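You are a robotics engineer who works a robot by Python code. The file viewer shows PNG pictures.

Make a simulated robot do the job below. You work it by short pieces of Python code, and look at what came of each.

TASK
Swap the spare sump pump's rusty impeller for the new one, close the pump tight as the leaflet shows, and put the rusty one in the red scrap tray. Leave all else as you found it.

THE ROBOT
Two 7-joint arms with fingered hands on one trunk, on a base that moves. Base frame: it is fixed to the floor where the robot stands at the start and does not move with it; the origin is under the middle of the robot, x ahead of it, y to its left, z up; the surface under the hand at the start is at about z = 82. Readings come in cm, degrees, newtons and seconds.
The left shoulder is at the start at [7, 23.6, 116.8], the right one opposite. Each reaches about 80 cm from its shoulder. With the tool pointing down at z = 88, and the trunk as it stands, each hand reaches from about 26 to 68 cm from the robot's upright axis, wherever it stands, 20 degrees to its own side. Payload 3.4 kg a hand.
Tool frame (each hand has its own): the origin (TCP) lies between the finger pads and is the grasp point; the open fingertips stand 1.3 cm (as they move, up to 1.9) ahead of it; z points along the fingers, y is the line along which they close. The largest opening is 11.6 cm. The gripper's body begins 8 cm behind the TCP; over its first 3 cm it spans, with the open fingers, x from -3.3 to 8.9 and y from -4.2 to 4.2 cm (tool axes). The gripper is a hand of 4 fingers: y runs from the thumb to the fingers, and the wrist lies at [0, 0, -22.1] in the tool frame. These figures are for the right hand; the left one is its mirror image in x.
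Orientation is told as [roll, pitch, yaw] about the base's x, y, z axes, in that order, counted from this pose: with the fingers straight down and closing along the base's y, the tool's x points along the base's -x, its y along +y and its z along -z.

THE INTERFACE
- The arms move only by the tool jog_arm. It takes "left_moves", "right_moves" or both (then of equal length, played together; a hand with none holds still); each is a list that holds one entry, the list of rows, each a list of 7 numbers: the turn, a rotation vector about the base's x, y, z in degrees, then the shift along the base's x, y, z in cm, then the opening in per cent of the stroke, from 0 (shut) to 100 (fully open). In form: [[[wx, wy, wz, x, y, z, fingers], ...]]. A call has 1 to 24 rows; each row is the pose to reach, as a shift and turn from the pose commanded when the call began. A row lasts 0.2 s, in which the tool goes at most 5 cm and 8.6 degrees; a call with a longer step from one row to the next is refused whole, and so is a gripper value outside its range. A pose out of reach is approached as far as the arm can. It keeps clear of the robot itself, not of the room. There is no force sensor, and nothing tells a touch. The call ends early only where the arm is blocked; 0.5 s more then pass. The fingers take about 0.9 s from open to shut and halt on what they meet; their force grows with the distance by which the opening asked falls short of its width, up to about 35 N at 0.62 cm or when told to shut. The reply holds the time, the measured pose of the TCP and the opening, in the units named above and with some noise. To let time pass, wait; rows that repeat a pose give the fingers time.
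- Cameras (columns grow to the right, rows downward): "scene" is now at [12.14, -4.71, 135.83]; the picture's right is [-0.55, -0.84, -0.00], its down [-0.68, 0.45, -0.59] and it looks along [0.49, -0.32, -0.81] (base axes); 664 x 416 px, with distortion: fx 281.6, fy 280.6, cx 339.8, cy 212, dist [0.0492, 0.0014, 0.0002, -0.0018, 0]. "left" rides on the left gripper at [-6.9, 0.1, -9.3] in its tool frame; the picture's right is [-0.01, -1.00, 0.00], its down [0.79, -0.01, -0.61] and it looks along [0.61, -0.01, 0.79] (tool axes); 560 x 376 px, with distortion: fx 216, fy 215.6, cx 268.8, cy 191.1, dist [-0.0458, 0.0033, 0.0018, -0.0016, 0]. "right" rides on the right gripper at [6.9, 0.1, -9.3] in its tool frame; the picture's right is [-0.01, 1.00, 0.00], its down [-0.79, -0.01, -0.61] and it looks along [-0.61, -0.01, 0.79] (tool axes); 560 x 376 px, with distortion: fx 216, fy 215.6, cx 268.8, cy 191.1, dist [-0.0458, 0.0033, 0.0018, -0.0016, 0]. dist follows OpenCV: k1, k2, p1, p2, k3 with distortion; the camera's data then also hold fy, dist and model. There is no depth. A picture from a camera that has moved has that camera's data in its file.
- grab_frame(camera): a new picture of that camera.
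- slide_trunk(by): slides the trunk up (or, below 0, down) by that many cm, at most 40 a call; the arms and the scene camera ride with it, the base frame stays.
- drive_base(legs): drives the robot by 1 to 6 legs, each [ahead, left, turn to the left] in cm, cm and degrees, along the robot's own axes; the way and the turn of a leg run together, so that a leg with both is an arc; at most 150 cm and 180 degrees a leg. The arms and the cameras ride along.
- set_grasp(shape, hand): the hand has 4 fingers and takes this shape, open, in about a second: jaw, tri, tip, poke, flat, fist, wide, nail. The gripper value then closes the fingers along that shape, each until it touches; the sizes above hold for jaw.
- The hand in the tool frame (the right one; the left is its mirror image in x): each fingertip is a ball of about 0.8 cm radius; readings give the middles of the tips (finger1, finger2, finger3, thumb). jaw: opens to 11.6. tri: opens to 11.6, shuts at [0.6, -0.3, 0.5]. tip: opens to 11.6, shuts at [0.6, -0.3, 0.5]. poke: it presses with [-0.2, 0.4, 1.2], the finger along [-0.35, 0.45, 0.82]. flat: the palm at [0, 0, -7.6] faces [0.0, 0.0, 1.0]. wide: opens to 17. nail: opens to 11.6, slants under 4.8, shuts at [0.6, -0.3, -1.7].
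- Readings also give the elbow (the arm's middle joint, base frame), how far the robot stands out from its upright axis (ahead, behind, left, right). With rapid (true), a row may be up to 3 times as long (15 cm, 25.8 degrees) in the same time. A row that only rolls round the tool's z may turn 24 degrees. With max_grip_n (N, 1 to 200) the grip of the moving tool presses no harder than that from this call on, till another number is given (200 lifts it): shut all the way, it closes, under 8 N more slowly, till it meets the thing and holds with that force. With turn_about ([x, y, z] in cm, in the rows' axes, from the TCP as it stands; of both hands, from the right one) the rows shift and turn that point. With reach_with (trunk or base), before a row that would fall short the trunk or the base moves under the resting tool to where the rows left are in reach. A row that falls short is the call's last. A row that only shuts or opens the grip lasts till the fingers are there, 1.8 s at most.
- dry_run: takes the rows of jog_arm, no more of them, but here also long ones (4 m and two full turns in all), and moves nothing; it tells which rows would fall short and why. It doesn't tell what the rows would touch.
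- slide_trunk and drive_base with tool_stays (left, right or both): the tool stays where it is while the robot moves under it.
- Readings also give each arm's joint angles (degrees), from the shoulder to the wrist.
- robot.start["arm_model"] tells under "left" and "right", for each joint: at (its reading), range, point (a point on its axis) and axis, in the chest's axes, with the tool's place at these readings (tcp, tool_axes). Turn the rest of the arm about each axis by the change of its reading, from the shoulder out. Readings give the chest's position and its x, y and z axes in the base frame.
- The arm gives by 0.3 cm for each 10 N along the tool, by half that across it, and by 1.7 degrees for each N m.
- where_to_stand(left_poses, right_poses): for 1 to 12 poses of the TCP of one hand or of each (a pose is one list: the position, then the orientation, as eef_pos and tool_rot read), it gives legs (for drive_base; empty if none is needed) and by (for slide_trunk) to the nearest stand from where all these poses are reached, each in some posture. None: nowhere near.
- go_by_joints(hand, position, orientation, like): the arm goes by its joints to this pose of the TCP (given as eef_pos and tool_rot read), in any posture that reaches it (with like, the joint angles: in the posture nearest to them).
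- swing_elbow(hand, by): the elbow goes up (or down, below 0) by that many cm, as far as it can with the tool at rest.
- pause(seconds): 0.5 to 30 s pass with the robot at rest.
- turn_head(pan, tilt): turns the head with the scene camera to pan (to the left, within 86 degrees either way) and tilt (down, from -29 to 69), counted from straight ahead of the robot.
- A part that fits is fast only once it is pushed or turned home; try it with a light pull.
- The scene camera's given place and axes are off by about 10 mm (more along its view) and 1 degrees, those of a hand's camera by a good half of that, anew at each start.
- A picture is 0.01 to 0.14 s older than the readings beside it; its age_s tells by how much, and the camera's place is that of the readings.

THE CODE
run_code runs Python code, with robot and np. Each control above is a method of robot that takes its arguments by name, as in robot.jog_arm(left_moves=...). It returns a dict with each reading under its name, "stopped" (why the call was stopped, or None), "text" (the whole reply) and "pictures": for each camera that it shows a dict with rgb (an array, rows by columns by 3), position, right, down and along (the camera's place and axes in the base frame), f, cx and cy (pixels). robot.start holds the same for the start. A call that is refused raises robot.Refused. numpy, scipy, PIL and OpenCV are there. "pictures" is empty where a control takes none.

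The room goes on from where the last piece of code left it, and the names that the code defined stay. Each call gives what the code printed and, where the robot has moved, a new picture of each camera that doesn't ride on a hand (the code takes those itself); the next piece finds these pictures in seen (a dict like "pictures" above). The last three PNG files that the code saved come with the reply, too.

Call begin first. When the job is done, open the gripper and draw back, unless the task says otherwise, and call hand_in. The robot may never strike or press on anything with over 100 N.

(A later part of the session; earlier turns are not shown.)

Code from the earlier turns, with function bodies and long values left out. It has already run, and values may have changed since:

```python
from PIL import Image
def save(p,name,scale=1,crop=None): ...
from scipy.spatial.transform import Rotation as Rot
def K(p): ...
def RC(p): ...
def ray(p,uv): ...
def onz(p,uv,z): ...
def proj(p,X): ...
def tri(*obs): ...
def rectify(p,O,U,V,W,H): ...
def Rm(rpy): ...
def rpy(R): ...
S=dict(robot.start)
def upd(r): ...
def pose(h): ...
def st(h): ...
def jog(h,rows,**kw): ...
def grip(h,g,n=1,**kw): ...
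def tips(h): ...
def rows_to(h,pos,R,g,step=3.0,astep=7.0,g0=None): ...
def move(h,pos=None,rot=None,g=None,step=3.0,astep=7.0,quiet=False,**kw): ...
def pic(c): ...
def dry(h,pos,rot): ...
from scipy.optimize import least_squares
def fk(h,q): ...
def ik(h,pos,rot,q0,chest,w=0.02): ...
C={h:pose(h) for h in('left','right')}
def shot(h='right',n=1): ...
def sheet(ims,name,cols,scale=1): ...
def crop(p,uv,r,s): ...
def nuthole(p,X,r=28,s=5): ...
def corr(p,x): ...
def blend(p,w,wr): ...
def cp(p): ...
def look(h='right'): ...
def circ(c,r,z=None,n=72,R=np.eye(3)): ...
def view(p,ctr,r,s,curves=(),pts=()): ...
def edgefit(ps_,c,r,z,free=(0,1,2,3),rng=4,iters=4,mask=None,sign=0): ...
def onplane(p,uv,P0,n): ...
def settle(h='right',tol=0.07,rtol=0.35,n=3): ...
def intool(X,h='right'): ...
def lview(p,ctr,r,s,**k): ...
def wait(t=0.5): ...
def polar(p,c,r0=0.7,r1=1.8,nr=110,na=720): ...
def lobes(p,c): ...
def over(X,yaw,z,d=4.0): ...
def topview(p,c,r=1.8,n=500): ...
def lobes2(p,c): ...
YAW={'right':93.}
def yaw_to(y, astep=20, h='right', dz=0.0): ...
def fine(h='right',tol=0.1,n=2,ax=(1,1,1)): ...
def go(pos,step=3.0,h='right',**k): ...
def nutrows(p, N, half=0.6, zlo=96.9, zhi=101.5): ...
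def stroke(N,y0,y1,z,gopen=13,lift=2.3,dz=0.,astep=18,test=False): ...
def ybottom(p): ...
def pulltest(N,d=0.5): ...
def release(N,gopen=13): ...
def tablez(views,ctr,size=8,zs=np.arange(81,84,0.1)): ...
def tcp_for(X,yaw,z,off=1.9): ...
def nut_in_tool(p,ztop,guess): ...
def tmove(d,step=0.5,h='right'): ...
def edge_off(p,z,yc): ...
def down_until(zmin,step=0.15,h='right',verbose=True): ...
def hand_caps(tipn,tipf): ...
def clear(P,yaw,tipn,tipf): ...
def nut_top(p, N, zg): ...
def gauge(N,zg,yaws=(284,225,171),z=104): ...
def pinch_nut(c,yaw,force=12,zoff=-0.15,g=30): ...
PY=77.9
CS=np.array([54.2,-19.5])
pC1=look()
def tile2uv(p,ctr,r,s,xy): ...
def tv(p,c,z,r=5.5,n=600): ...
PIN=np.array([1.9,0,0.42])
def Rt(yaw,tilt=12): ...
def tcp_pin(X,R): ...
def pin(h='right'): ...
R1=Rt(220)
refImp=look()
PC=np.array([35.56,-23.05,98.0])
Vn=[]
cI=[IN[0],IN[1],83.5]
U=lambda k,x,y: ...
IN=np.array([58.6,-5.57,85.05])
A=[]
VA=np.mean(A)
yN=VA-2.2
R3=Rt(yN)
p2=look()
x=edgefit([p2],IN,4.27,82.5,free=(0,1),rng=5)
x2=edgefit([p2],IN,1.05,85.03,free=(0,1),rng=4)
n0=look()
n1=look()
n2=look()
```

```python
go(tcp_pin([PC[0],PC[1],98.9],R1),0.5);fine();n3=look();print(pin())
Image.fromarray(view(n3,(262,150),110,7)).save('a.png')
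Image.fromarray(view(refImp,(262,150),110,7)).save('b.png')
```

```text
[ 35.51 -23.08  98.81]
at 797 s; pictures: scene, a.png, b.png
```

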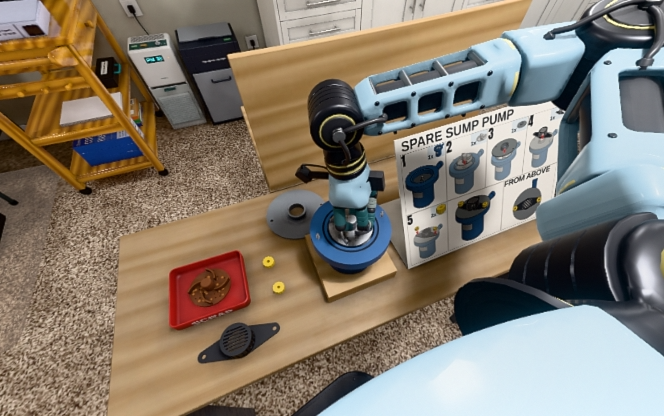

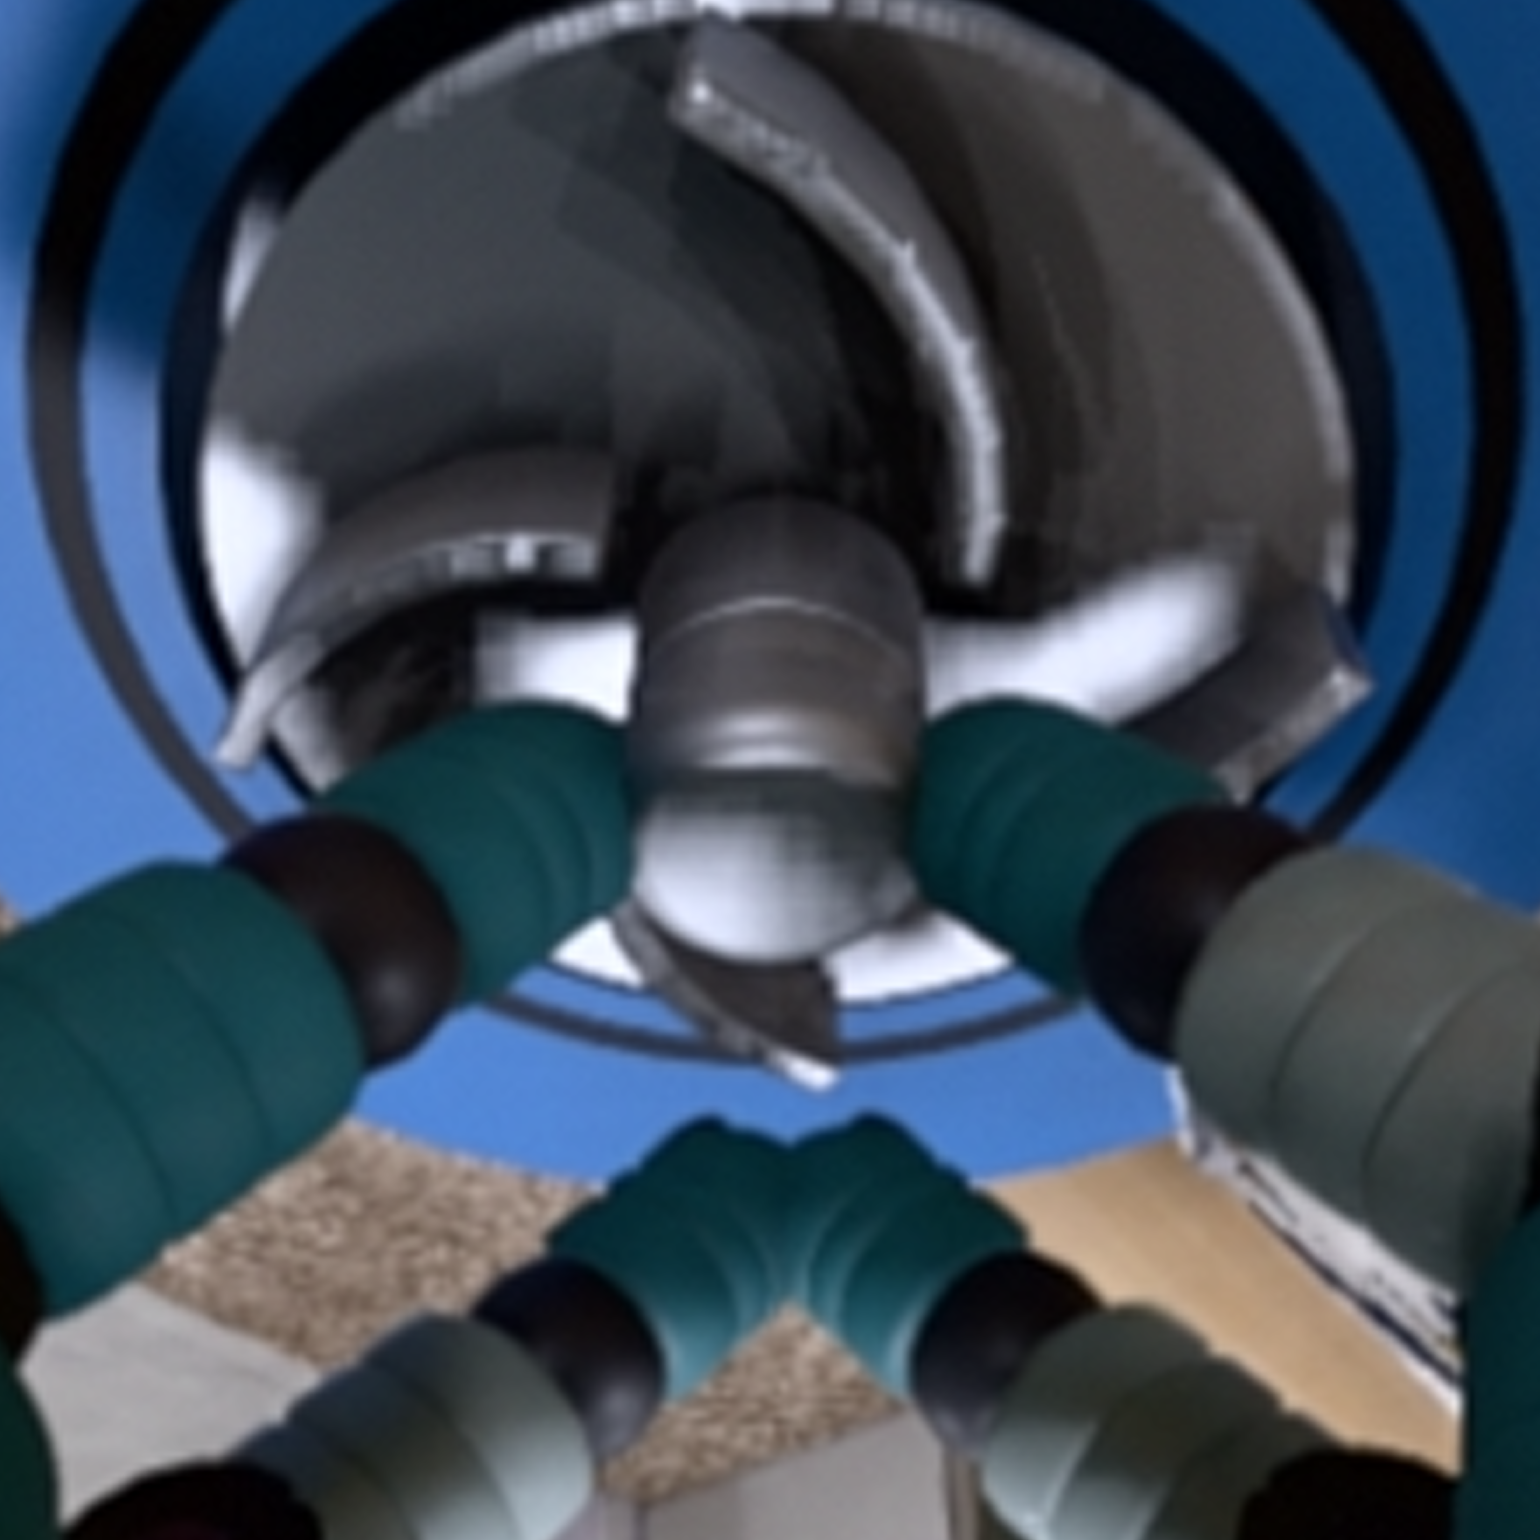

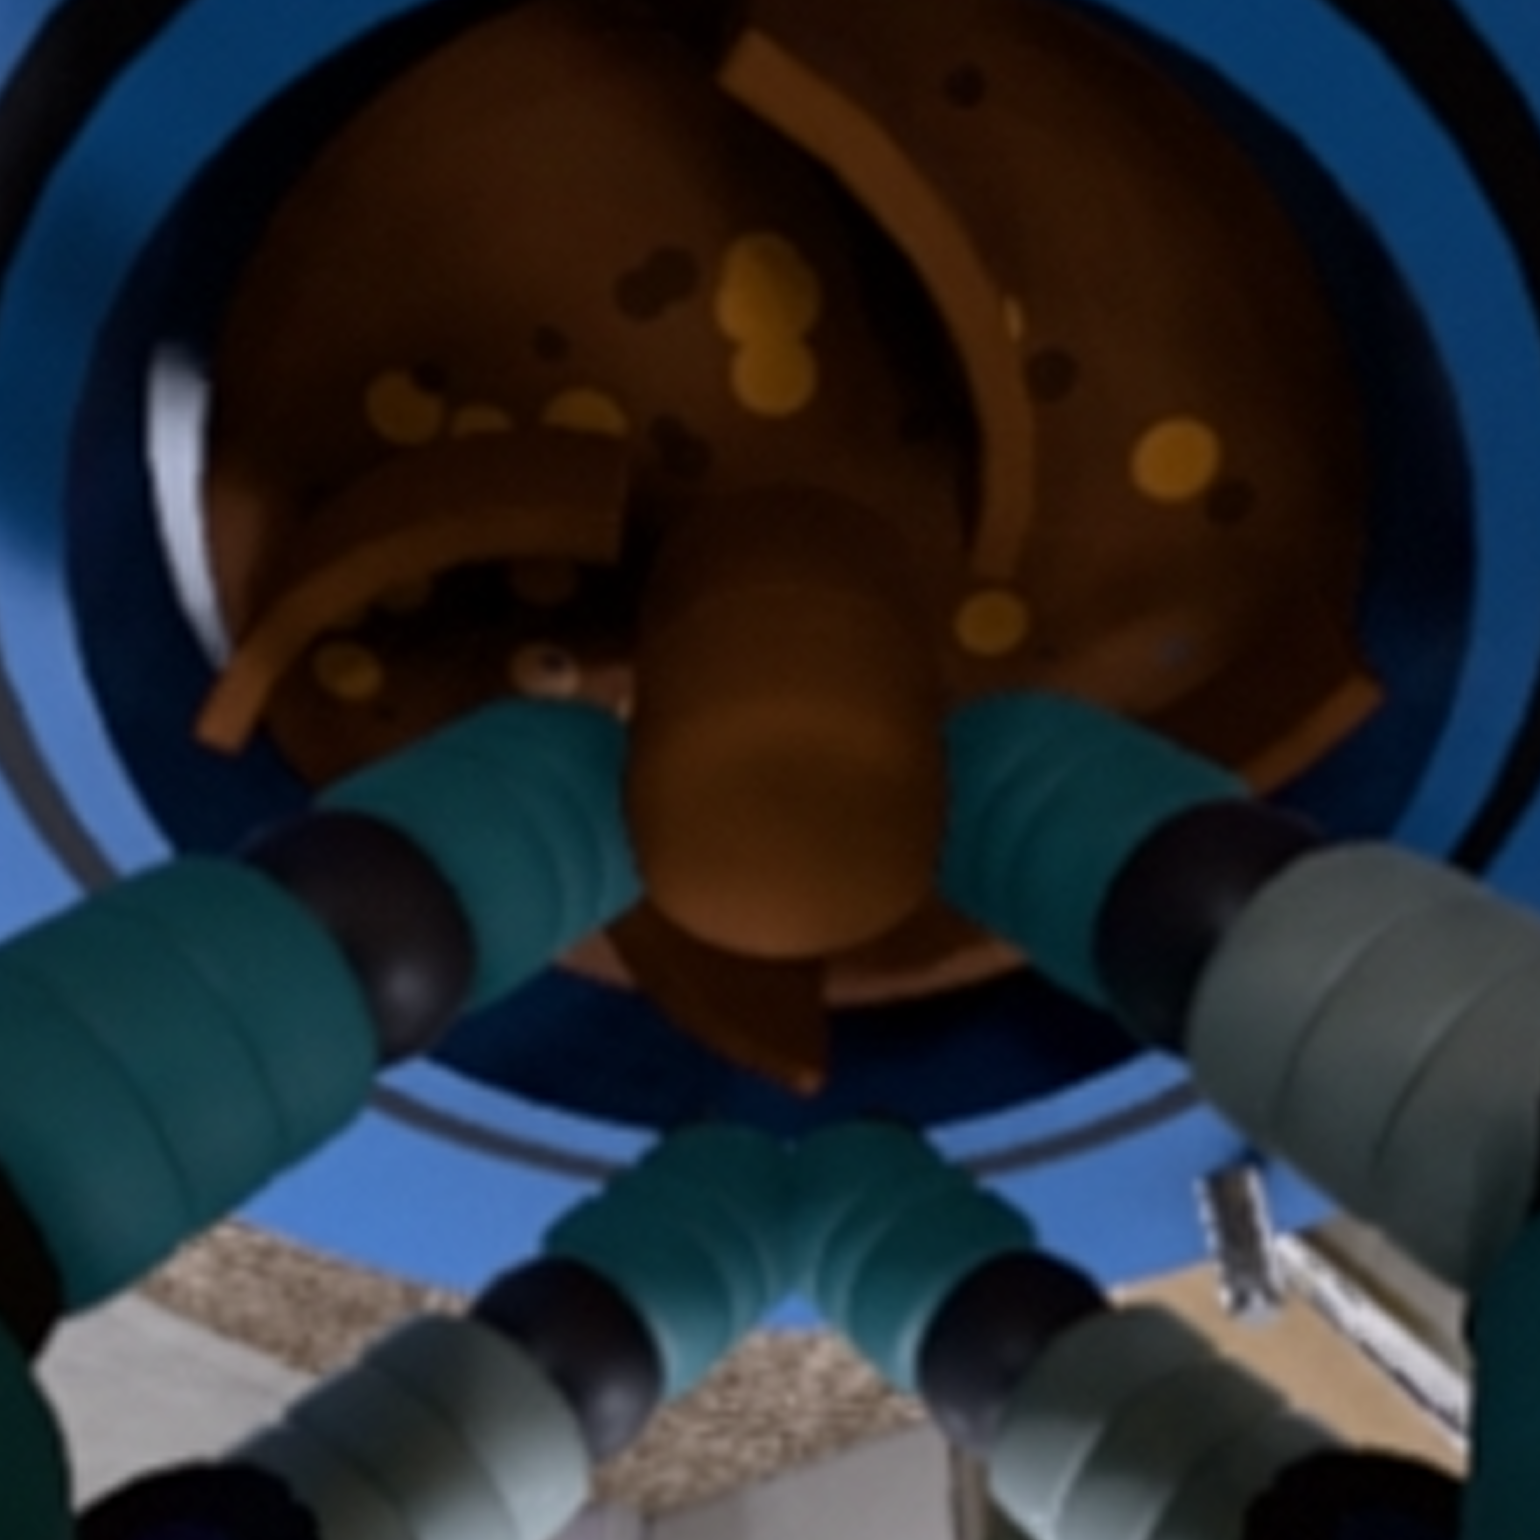

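```python
def fit_imp(p,vt,ed,z0,M):
    uvs=[M@np.r_[u,1] for u in vt];rays=[ray(p,M@np.r_[u,1]) for u in ed]
    def f(x):
        R=Rot.from_rotvec(x[3:6],degrees=True).as_matrix();out=[]
        for k,uv in enumerate(uvs):
            a=np.radians(42.2-90*k);out+=list((proj(p,x[:3]+R@[4.09*np.cos(a),4.09*np.sin(a),1.2])[0]-uv)*0.05)
        for o,d in rays:
            n=R[:,2];P=o+d*np.dot(x[:3]-o,n)/np.dot(d,n);out.append(np.linalg.norm(P-x[:3])-4.29)
        return np.r_[out,x[3:5]*0.005]
    s=least_squares(f,np.r_[PC[:2],z0,0,0,0]);return s.x,np.std(s.fun)
_,M=crop(n3,(262,150),110,7)
xi=fit_imp(n3,[(686,92),(1360,675),(828,1085),(235,765)],[(199,480),(225,340),(300,198),(402,100),(1140,92),(1292,260),(1356,470),(1351,580),(555,961),(635,988),(900,999),(1005,963)],96.9,M);print(xi)
xo=fit_imp(refImp,[(737,55),(1372,685),(815,1088),(216,747)],[(205,450),(222,620),(1365,520),(1345,340),(562,970),(630,992),(900,1000),(1020,960),(1250,170)],95.06,M);print(xo)
def ringmask(p,X):
    t=p['tR'].T@(X-p['tp']);return t[0]>1.0 or abs(t[1])<2.0
for q in (n3,refImp):
    print(edgefit([q],PC,5.58,96.47,free=(0,1,2),rng=3,sign=1,mask=ringmask))
```

```text
(array([ 35.55, -23.11,  96.8 ,  -0.13,  -0.34,   3.04]), np.float64(0.023606655839490513))
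(array([ 35.51, -23.11,  95.11,   0.22,   1.26,   0.08]), np.float64(0.018612153997818744))
(array([ 35.54, -23.11,  96.48,   5.58]), 51, 0.006571449796655138)
(array([ 35.49, -23.03,  96.53,   5.58]), 49, 0.004724051324221712)
at 797 s; pictures: none, as the robot has not moved
```

```python
def turn_about_pin(dy,dp=(0,0,0),step=0.3,astep=2):
    X=C['right'][0]+C['right'][1]@PIN+np.array(dp,float)
    R=Rot.from_euler('z',dy,degrees=True).as_matrix()@C['right'][1]
    move('right',tcp_pin(X,R),R,step=step,astep=astep,quiet=True);YAW['right']+=dy
def ring(p): return edgefit([p],PC,5.58,96.47,free=(0,1,2),rng=3,sign=1,mask=ringmask)[0][:3]
inhand=n3['tR'].T@(xi[0][:3]-n3['tp'])
turn_about_pin(-3.0);p=look();d=ring(p)-(p['tp']+p['tR']@inhand);print(d,S['right_tool_rot'])
go(C['right'][0]+[d[0]*0.8,d[1]*0.8,-0.15],0.3);p=look();d=ring(p)-(p['tp']+p['tR']@inhand);print(d)
ims=[]
for k in range(3):
    go(C['right'][0]+[0,0,-0.25],0.15);p=look();d=ring(p)-(p['tp']+p['tR']@inhand);print(round((C['right'][0]+C['right'][1]@PIN)[2],2),pin(),d,tips('right')[[0,3]].ravel());ims.append(view(p,(262,145),120,3.4))
sheet([view(n3,(262,145),120,3.4)]+ims,'a.png',2)
```

```text
[-0.05  0.08 -0.2 ] [0.2, -12.1, -142.8]
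[ 0.05 -0.02 -0.11]
98.5 [ 35.57 -22.95  98.48] [-0.01 -0.09  0.07] [ 1.86  1.44  0.34  1.88 -1.59  0.42]
98.25 [ 35.51 -23.05  98.21] [0.07 0.01 0.33] [ 1.86  1.44  0.34  1.88 -1.59  0.42]
98.0 [ 35.64 -23.05  98.  ] [-0.04 -0.01  0.58] [ 1.86  1.44  0.34  1.88 -1.59  0.42]
at 805 s; pictures: scene, a.png
```

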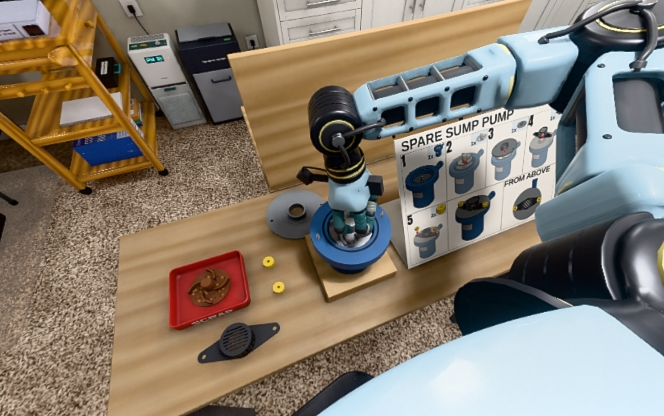

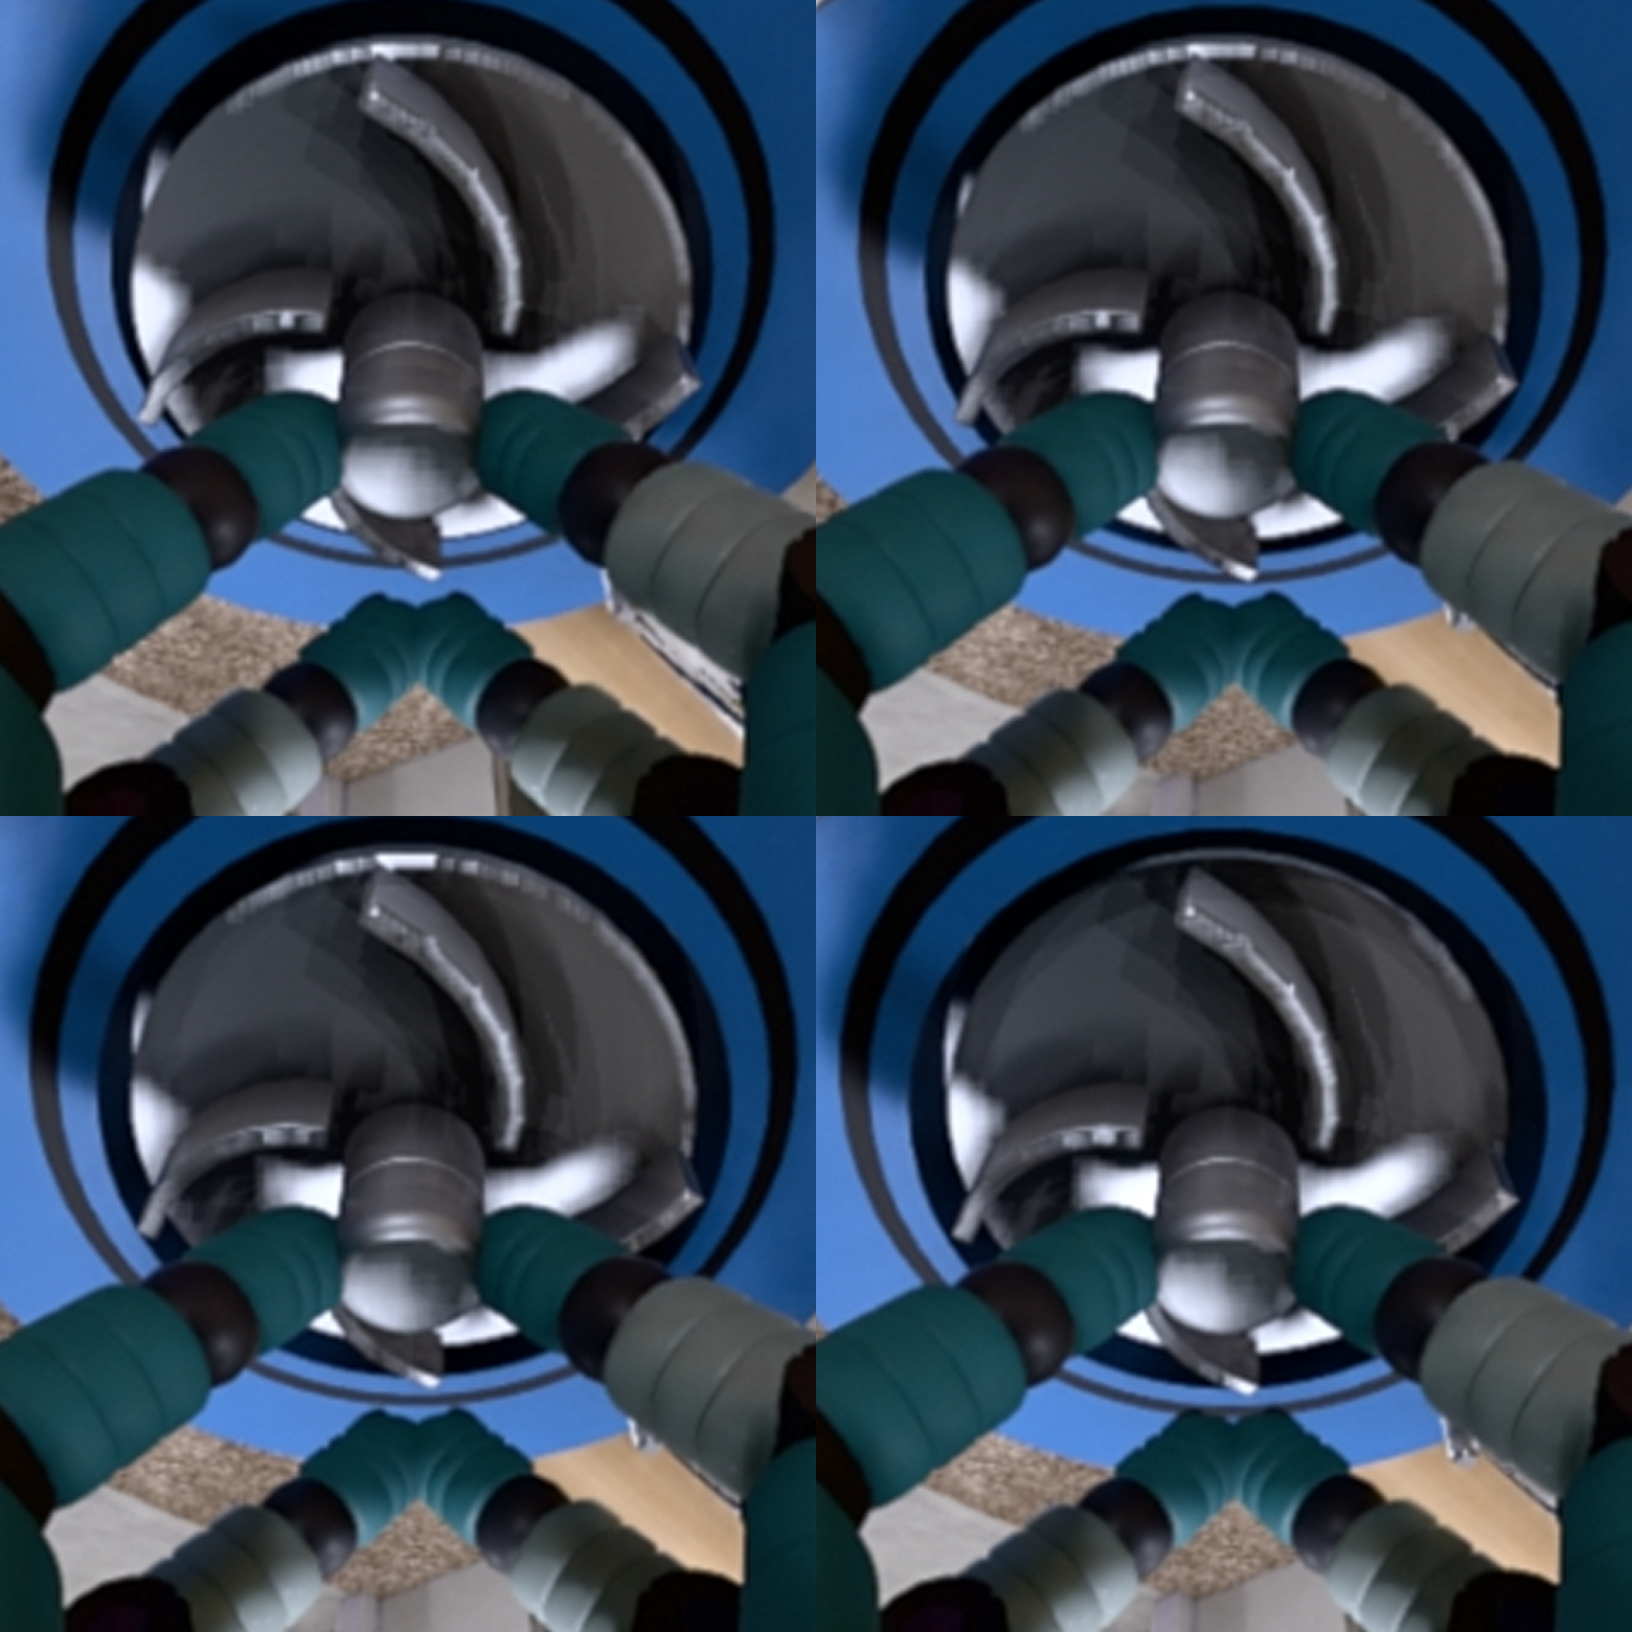

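```python
ims=[]
for k in range(5):
    go(C['right'][0]+[0,0,-0.25],0.15);p=look();d=ring(p)-(p['tp']+p['tR']@inhand);print(round((C['right'][0]+C['right'][1]@PIN)[2],2),pin(),d,tips('right')[[0,3]].ravel());ims.append(view(p,(262,145),120,2.6))
sheet(ims+[view(refImp,(262,145),120,2.6)],'a.png',3)
```

```text
97.75 [ 35.55 -23.04  97.68] [0.01 0.01 0.79] [ 1.86  1.44  0.34  1.84 -1.67  0.42]
97.5 [ 35.53 -22.98  97.48] [-0.01 -0.02  1.05] [ 1.86  1.44  0.34  1.84 -1.67  0.42]
97.25 [ 35.54 -22.97  97.3 ] [ 0.01 -0.02  1.31] [ 1.86  1.44  0.34  1.84 -1.67  0.42]
97.0 [ 35.52 -22.92  97.1 ] [-0.03 -0.02  1.37] [ 1.86  1.44  0.34  1.84 -1.67  0.42]
96.75 [ 35.53 -22.92  97.05] [-0.05 -0.06  1.45] [ 1.86  1.44  0.34  1.81 -1.46  0.36]
at 812 s; pictures: scene, a.png
```

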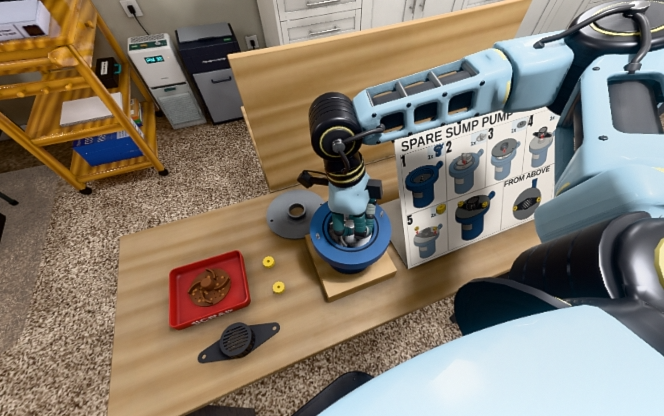

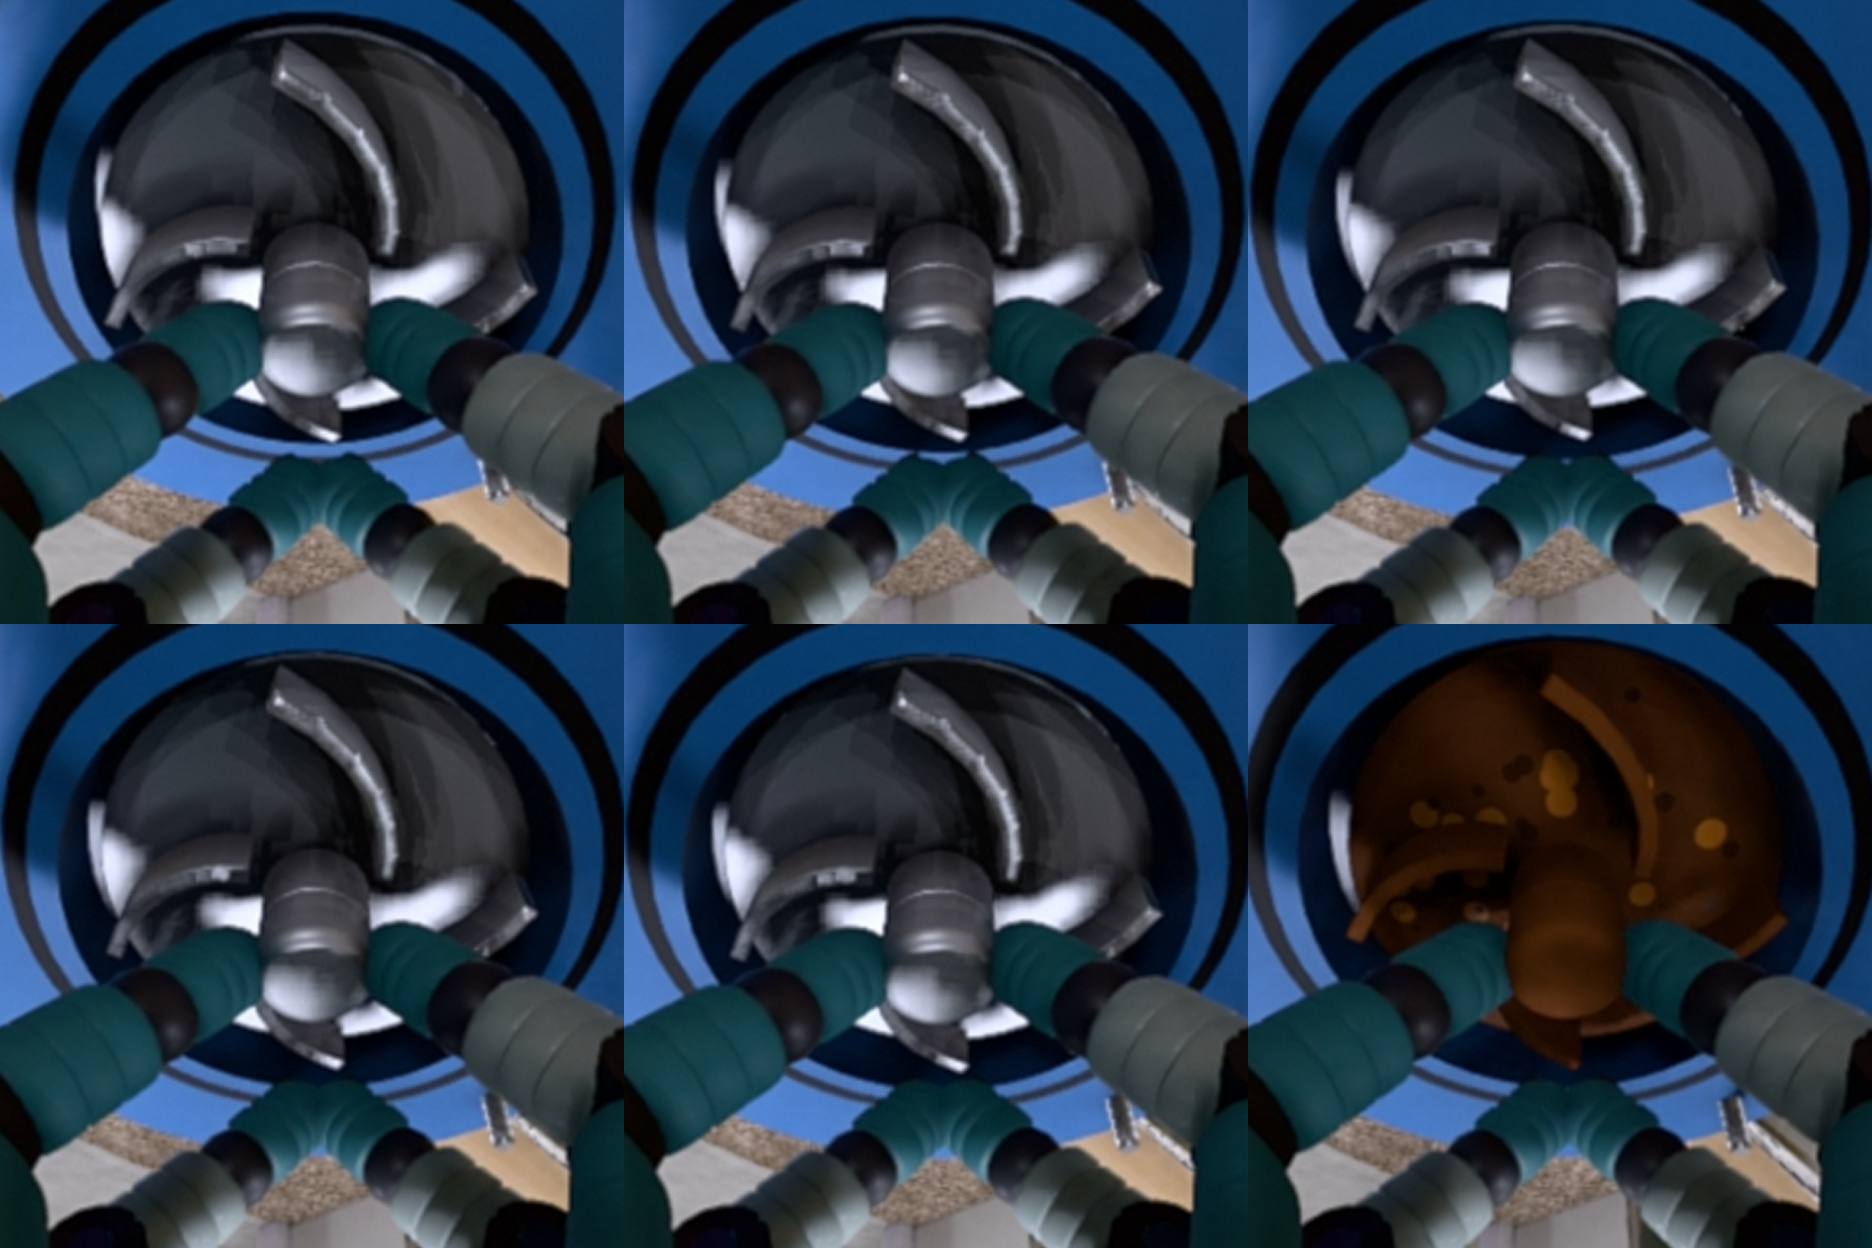

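```python
go(C['right'][0]+[0,0,0.25],0.3);grip('right',26);go(C['right'][0]+[0,0,3.5],0.8)
move('right',[PC[0],PC[1],102],[0,0,217],quiet=True);YAW['right']=217.;grip('right',80);fine(n=1)
Vi=[]
for y in (258,168,78,0):
    yaw_to(y);Vi.append(look())
Vi=Vi[::-1]
print('ring',edgefit(Vi,PC,5.58,96.47,rng=3,sign=1))
print('hub',edgefit(Vi,PC,1.03,97.57,rng=3))
c3=[PC[0],PC[1],96]
sheet([view(q,c3,120,3.6) for q in Vi],'a.png',2)
```

```text
ring (array([ 35.55, -23.05,  96.6 ,   5.56]), 356, 0.021197504820001267)
hub (array([ 35.53, -22.99,  97.74,   1.04]), 301, 0.02653371635831059)
at 825 s; pictures: scene, a.png
```

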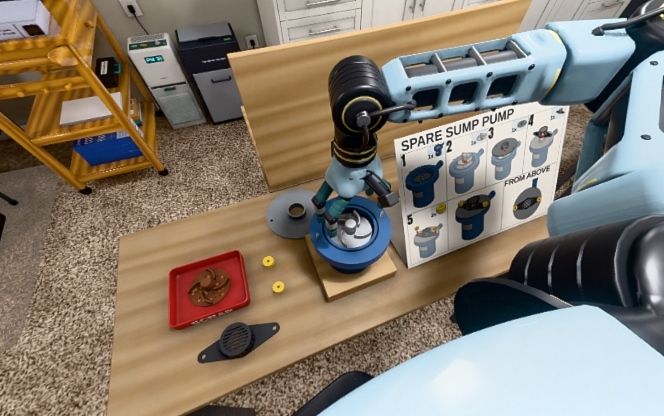

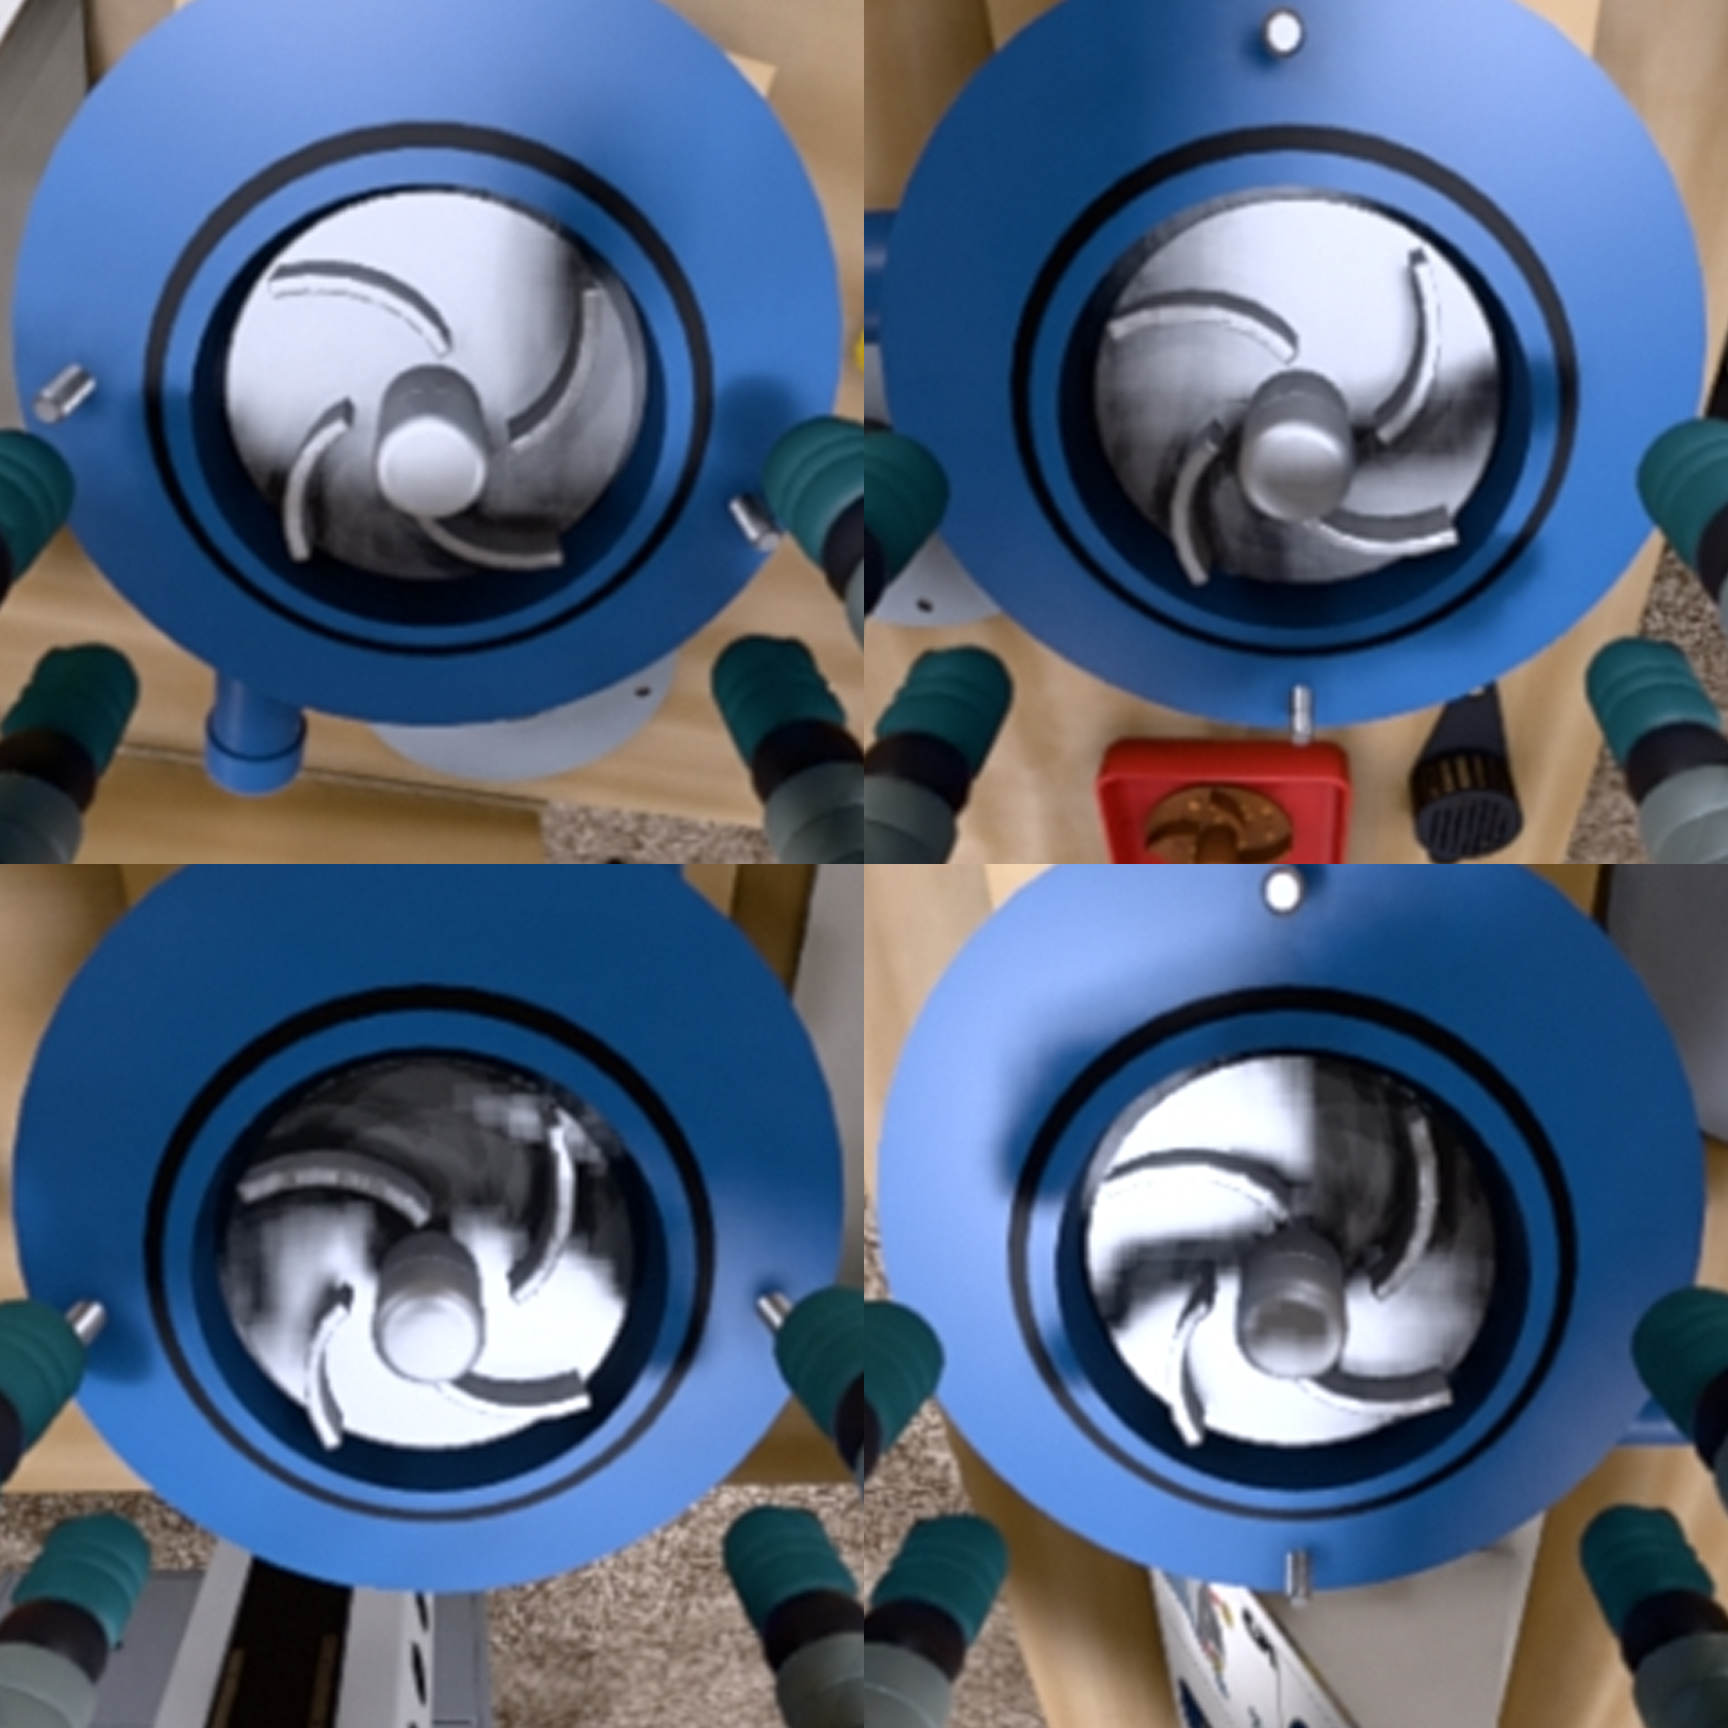

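```python
U=lambda k,x,y:(Vi[k],tile2uv(Vi[k],c3,120,3.6,(x-864*(k%2),y-864*(k//2))))
for o in ([U(0,272,288),U(1,1421,264),U(2,588,1402),U(3,1195,1442)],[U(0,592,291),U(1,1457,537),U(2,333,1445),U(3,1102,1189)],[U(0,562,562),U(1,1200,582),U(2,241,1193),U(3,1417,1121)],[U(0,299,559),U(1,1110,329),U(2,557,1122),U(3,1450,1398)]):
    X,e=tri(*o);print(X,e,'r',np.linalg.norm(X[:2]-PC[:2]).round(2),'ang',np.degrees(np.arctan2(X[1]-PC[1],X[0]-PC[0])).round(1))
a=tri(U(0,48,408),U(1,1283,32),U(3,1298,1597));b=tri(U(0,768,540),U(1,1301,737),U(3,1283,889));print(a,b,np.degrees(np.arctan2(*(b[0]-a[0])[[1,0]])))
yaw_to(PY);grip('right',45);go([PC[0],PC[1],105]);go([CS[0],CS[1],104],3);go([CS[0],CS[1],88],2);fine();pc0=look();st('right');print(S['right_elbow'])
x=edgefit([pc0,pC1],CS,7.98,82.5,free=(0,1,2),rng=6);print(x)
x2=edgefit([pc0,pC1],x[0],1.97,83.85,free=(0,1,2),rng=4,sign=1);print(x2)
Image.fromarray(view(pc0,(270,140),150,3,[circ(x[0][:3],7.98),circ(x2[0][:3],1.97)])).save('a.png')
```

```text
[ 32.59 -25.86  96.38] [0.01, 0.03, 0.03, 0.02] r 4.09 ang -136.6
[ 32.65 -20.08  96.4 ] [0.06, 0.04, 0.02, 0.04] r 4.16 ang 134.4
[ 38.46 -20.16  96.46] [0.04, 0.01, 0.03, 0.05] r 4.1 ang 44.9
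[ 38.4  -25.99  96.36] [0.05, 0.03, 0.05, 0.07] r 4.09 ang -46.0
(array([ 34.12, -29.69,  97.94]), [0.05, 0.04, 0.06]) (array([ 36.95, -16.44,  98.08]), [0.06, 0.04, 0.02]) 77.96906816879819
right pos [54.3, -19.41, 87.98] rot [-0.2, -0.3, 77.9] gap 5.21 j [88.9, 33.2, -113.0, 76.4, -85.3, 66.5, 54.5]
[31.11, -36.25, 122.0]
(array([ 54.23, -19.34,  82.55,   7.98]), 152, 0.015896495376584774)
(array([ 54.22, -19.37,  83.96,   1.97]), 178, 0.013481916665030624)
at 837 s; pictures: scene, a.png
```

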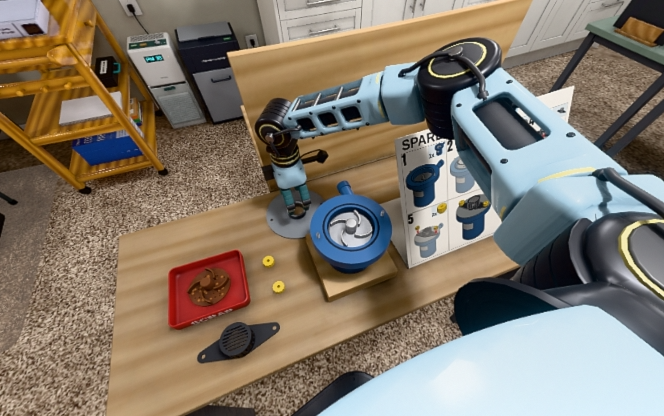

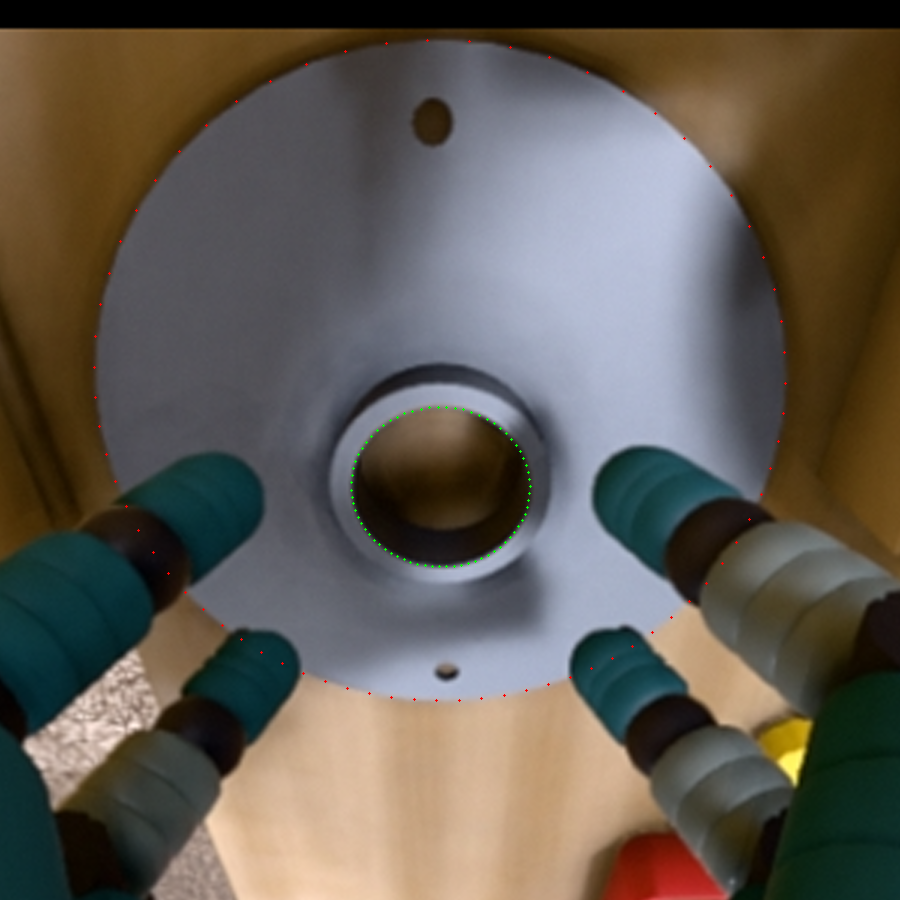

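```python
SR=np.array([34.13,-29.69,98.0]);SL=np.array([36.98,-16.42,98.0])
cC=np.array([54.23,-19.35])
go([cC[0],cC[1],85.5],1);fine();go([cC[0],cC[1],83.9],0.5);fine();st('right')
grip('right',0,max_grip_n=25);wait();print(tips('right'),S['right_finger_gap'])
c0=look();go(C['right'][0]+[0,0,1.5],0.4);c1=look()
go([cC[0],cC[1],103],1.5);c2=look()
go([PC[0],PC[1],103],2);go([PC[0],PC[1],100.4],0.8);fine();c3_=look();st('right')
sheet([c0,c1,c2,c3_],'a.png',2,1.6)
```

```text
right pos [54.22, -19.3, 83.85] rot [0.0, 0.0, 77.9] gap 5.21 j [83.9, 30.6, -113.7, 71.9, -86.7, 62.7, 53.8]
[[ 1.92  2.23  0.42]
 [-1.89  1.88  0.43]
 [-1.89 -2.2   0.43]
 [ 1.88 -2.43  0.3 ]] 3.29
right pos [35.63, -23.0, 100.43] rot [0.0, -0.1, 77.9] gap 3.21 j [110.6, 69.3, -113.7, 133.0, -87.9, 81.8, 74.3]
at 860 s; pictures: scene, a.png
```

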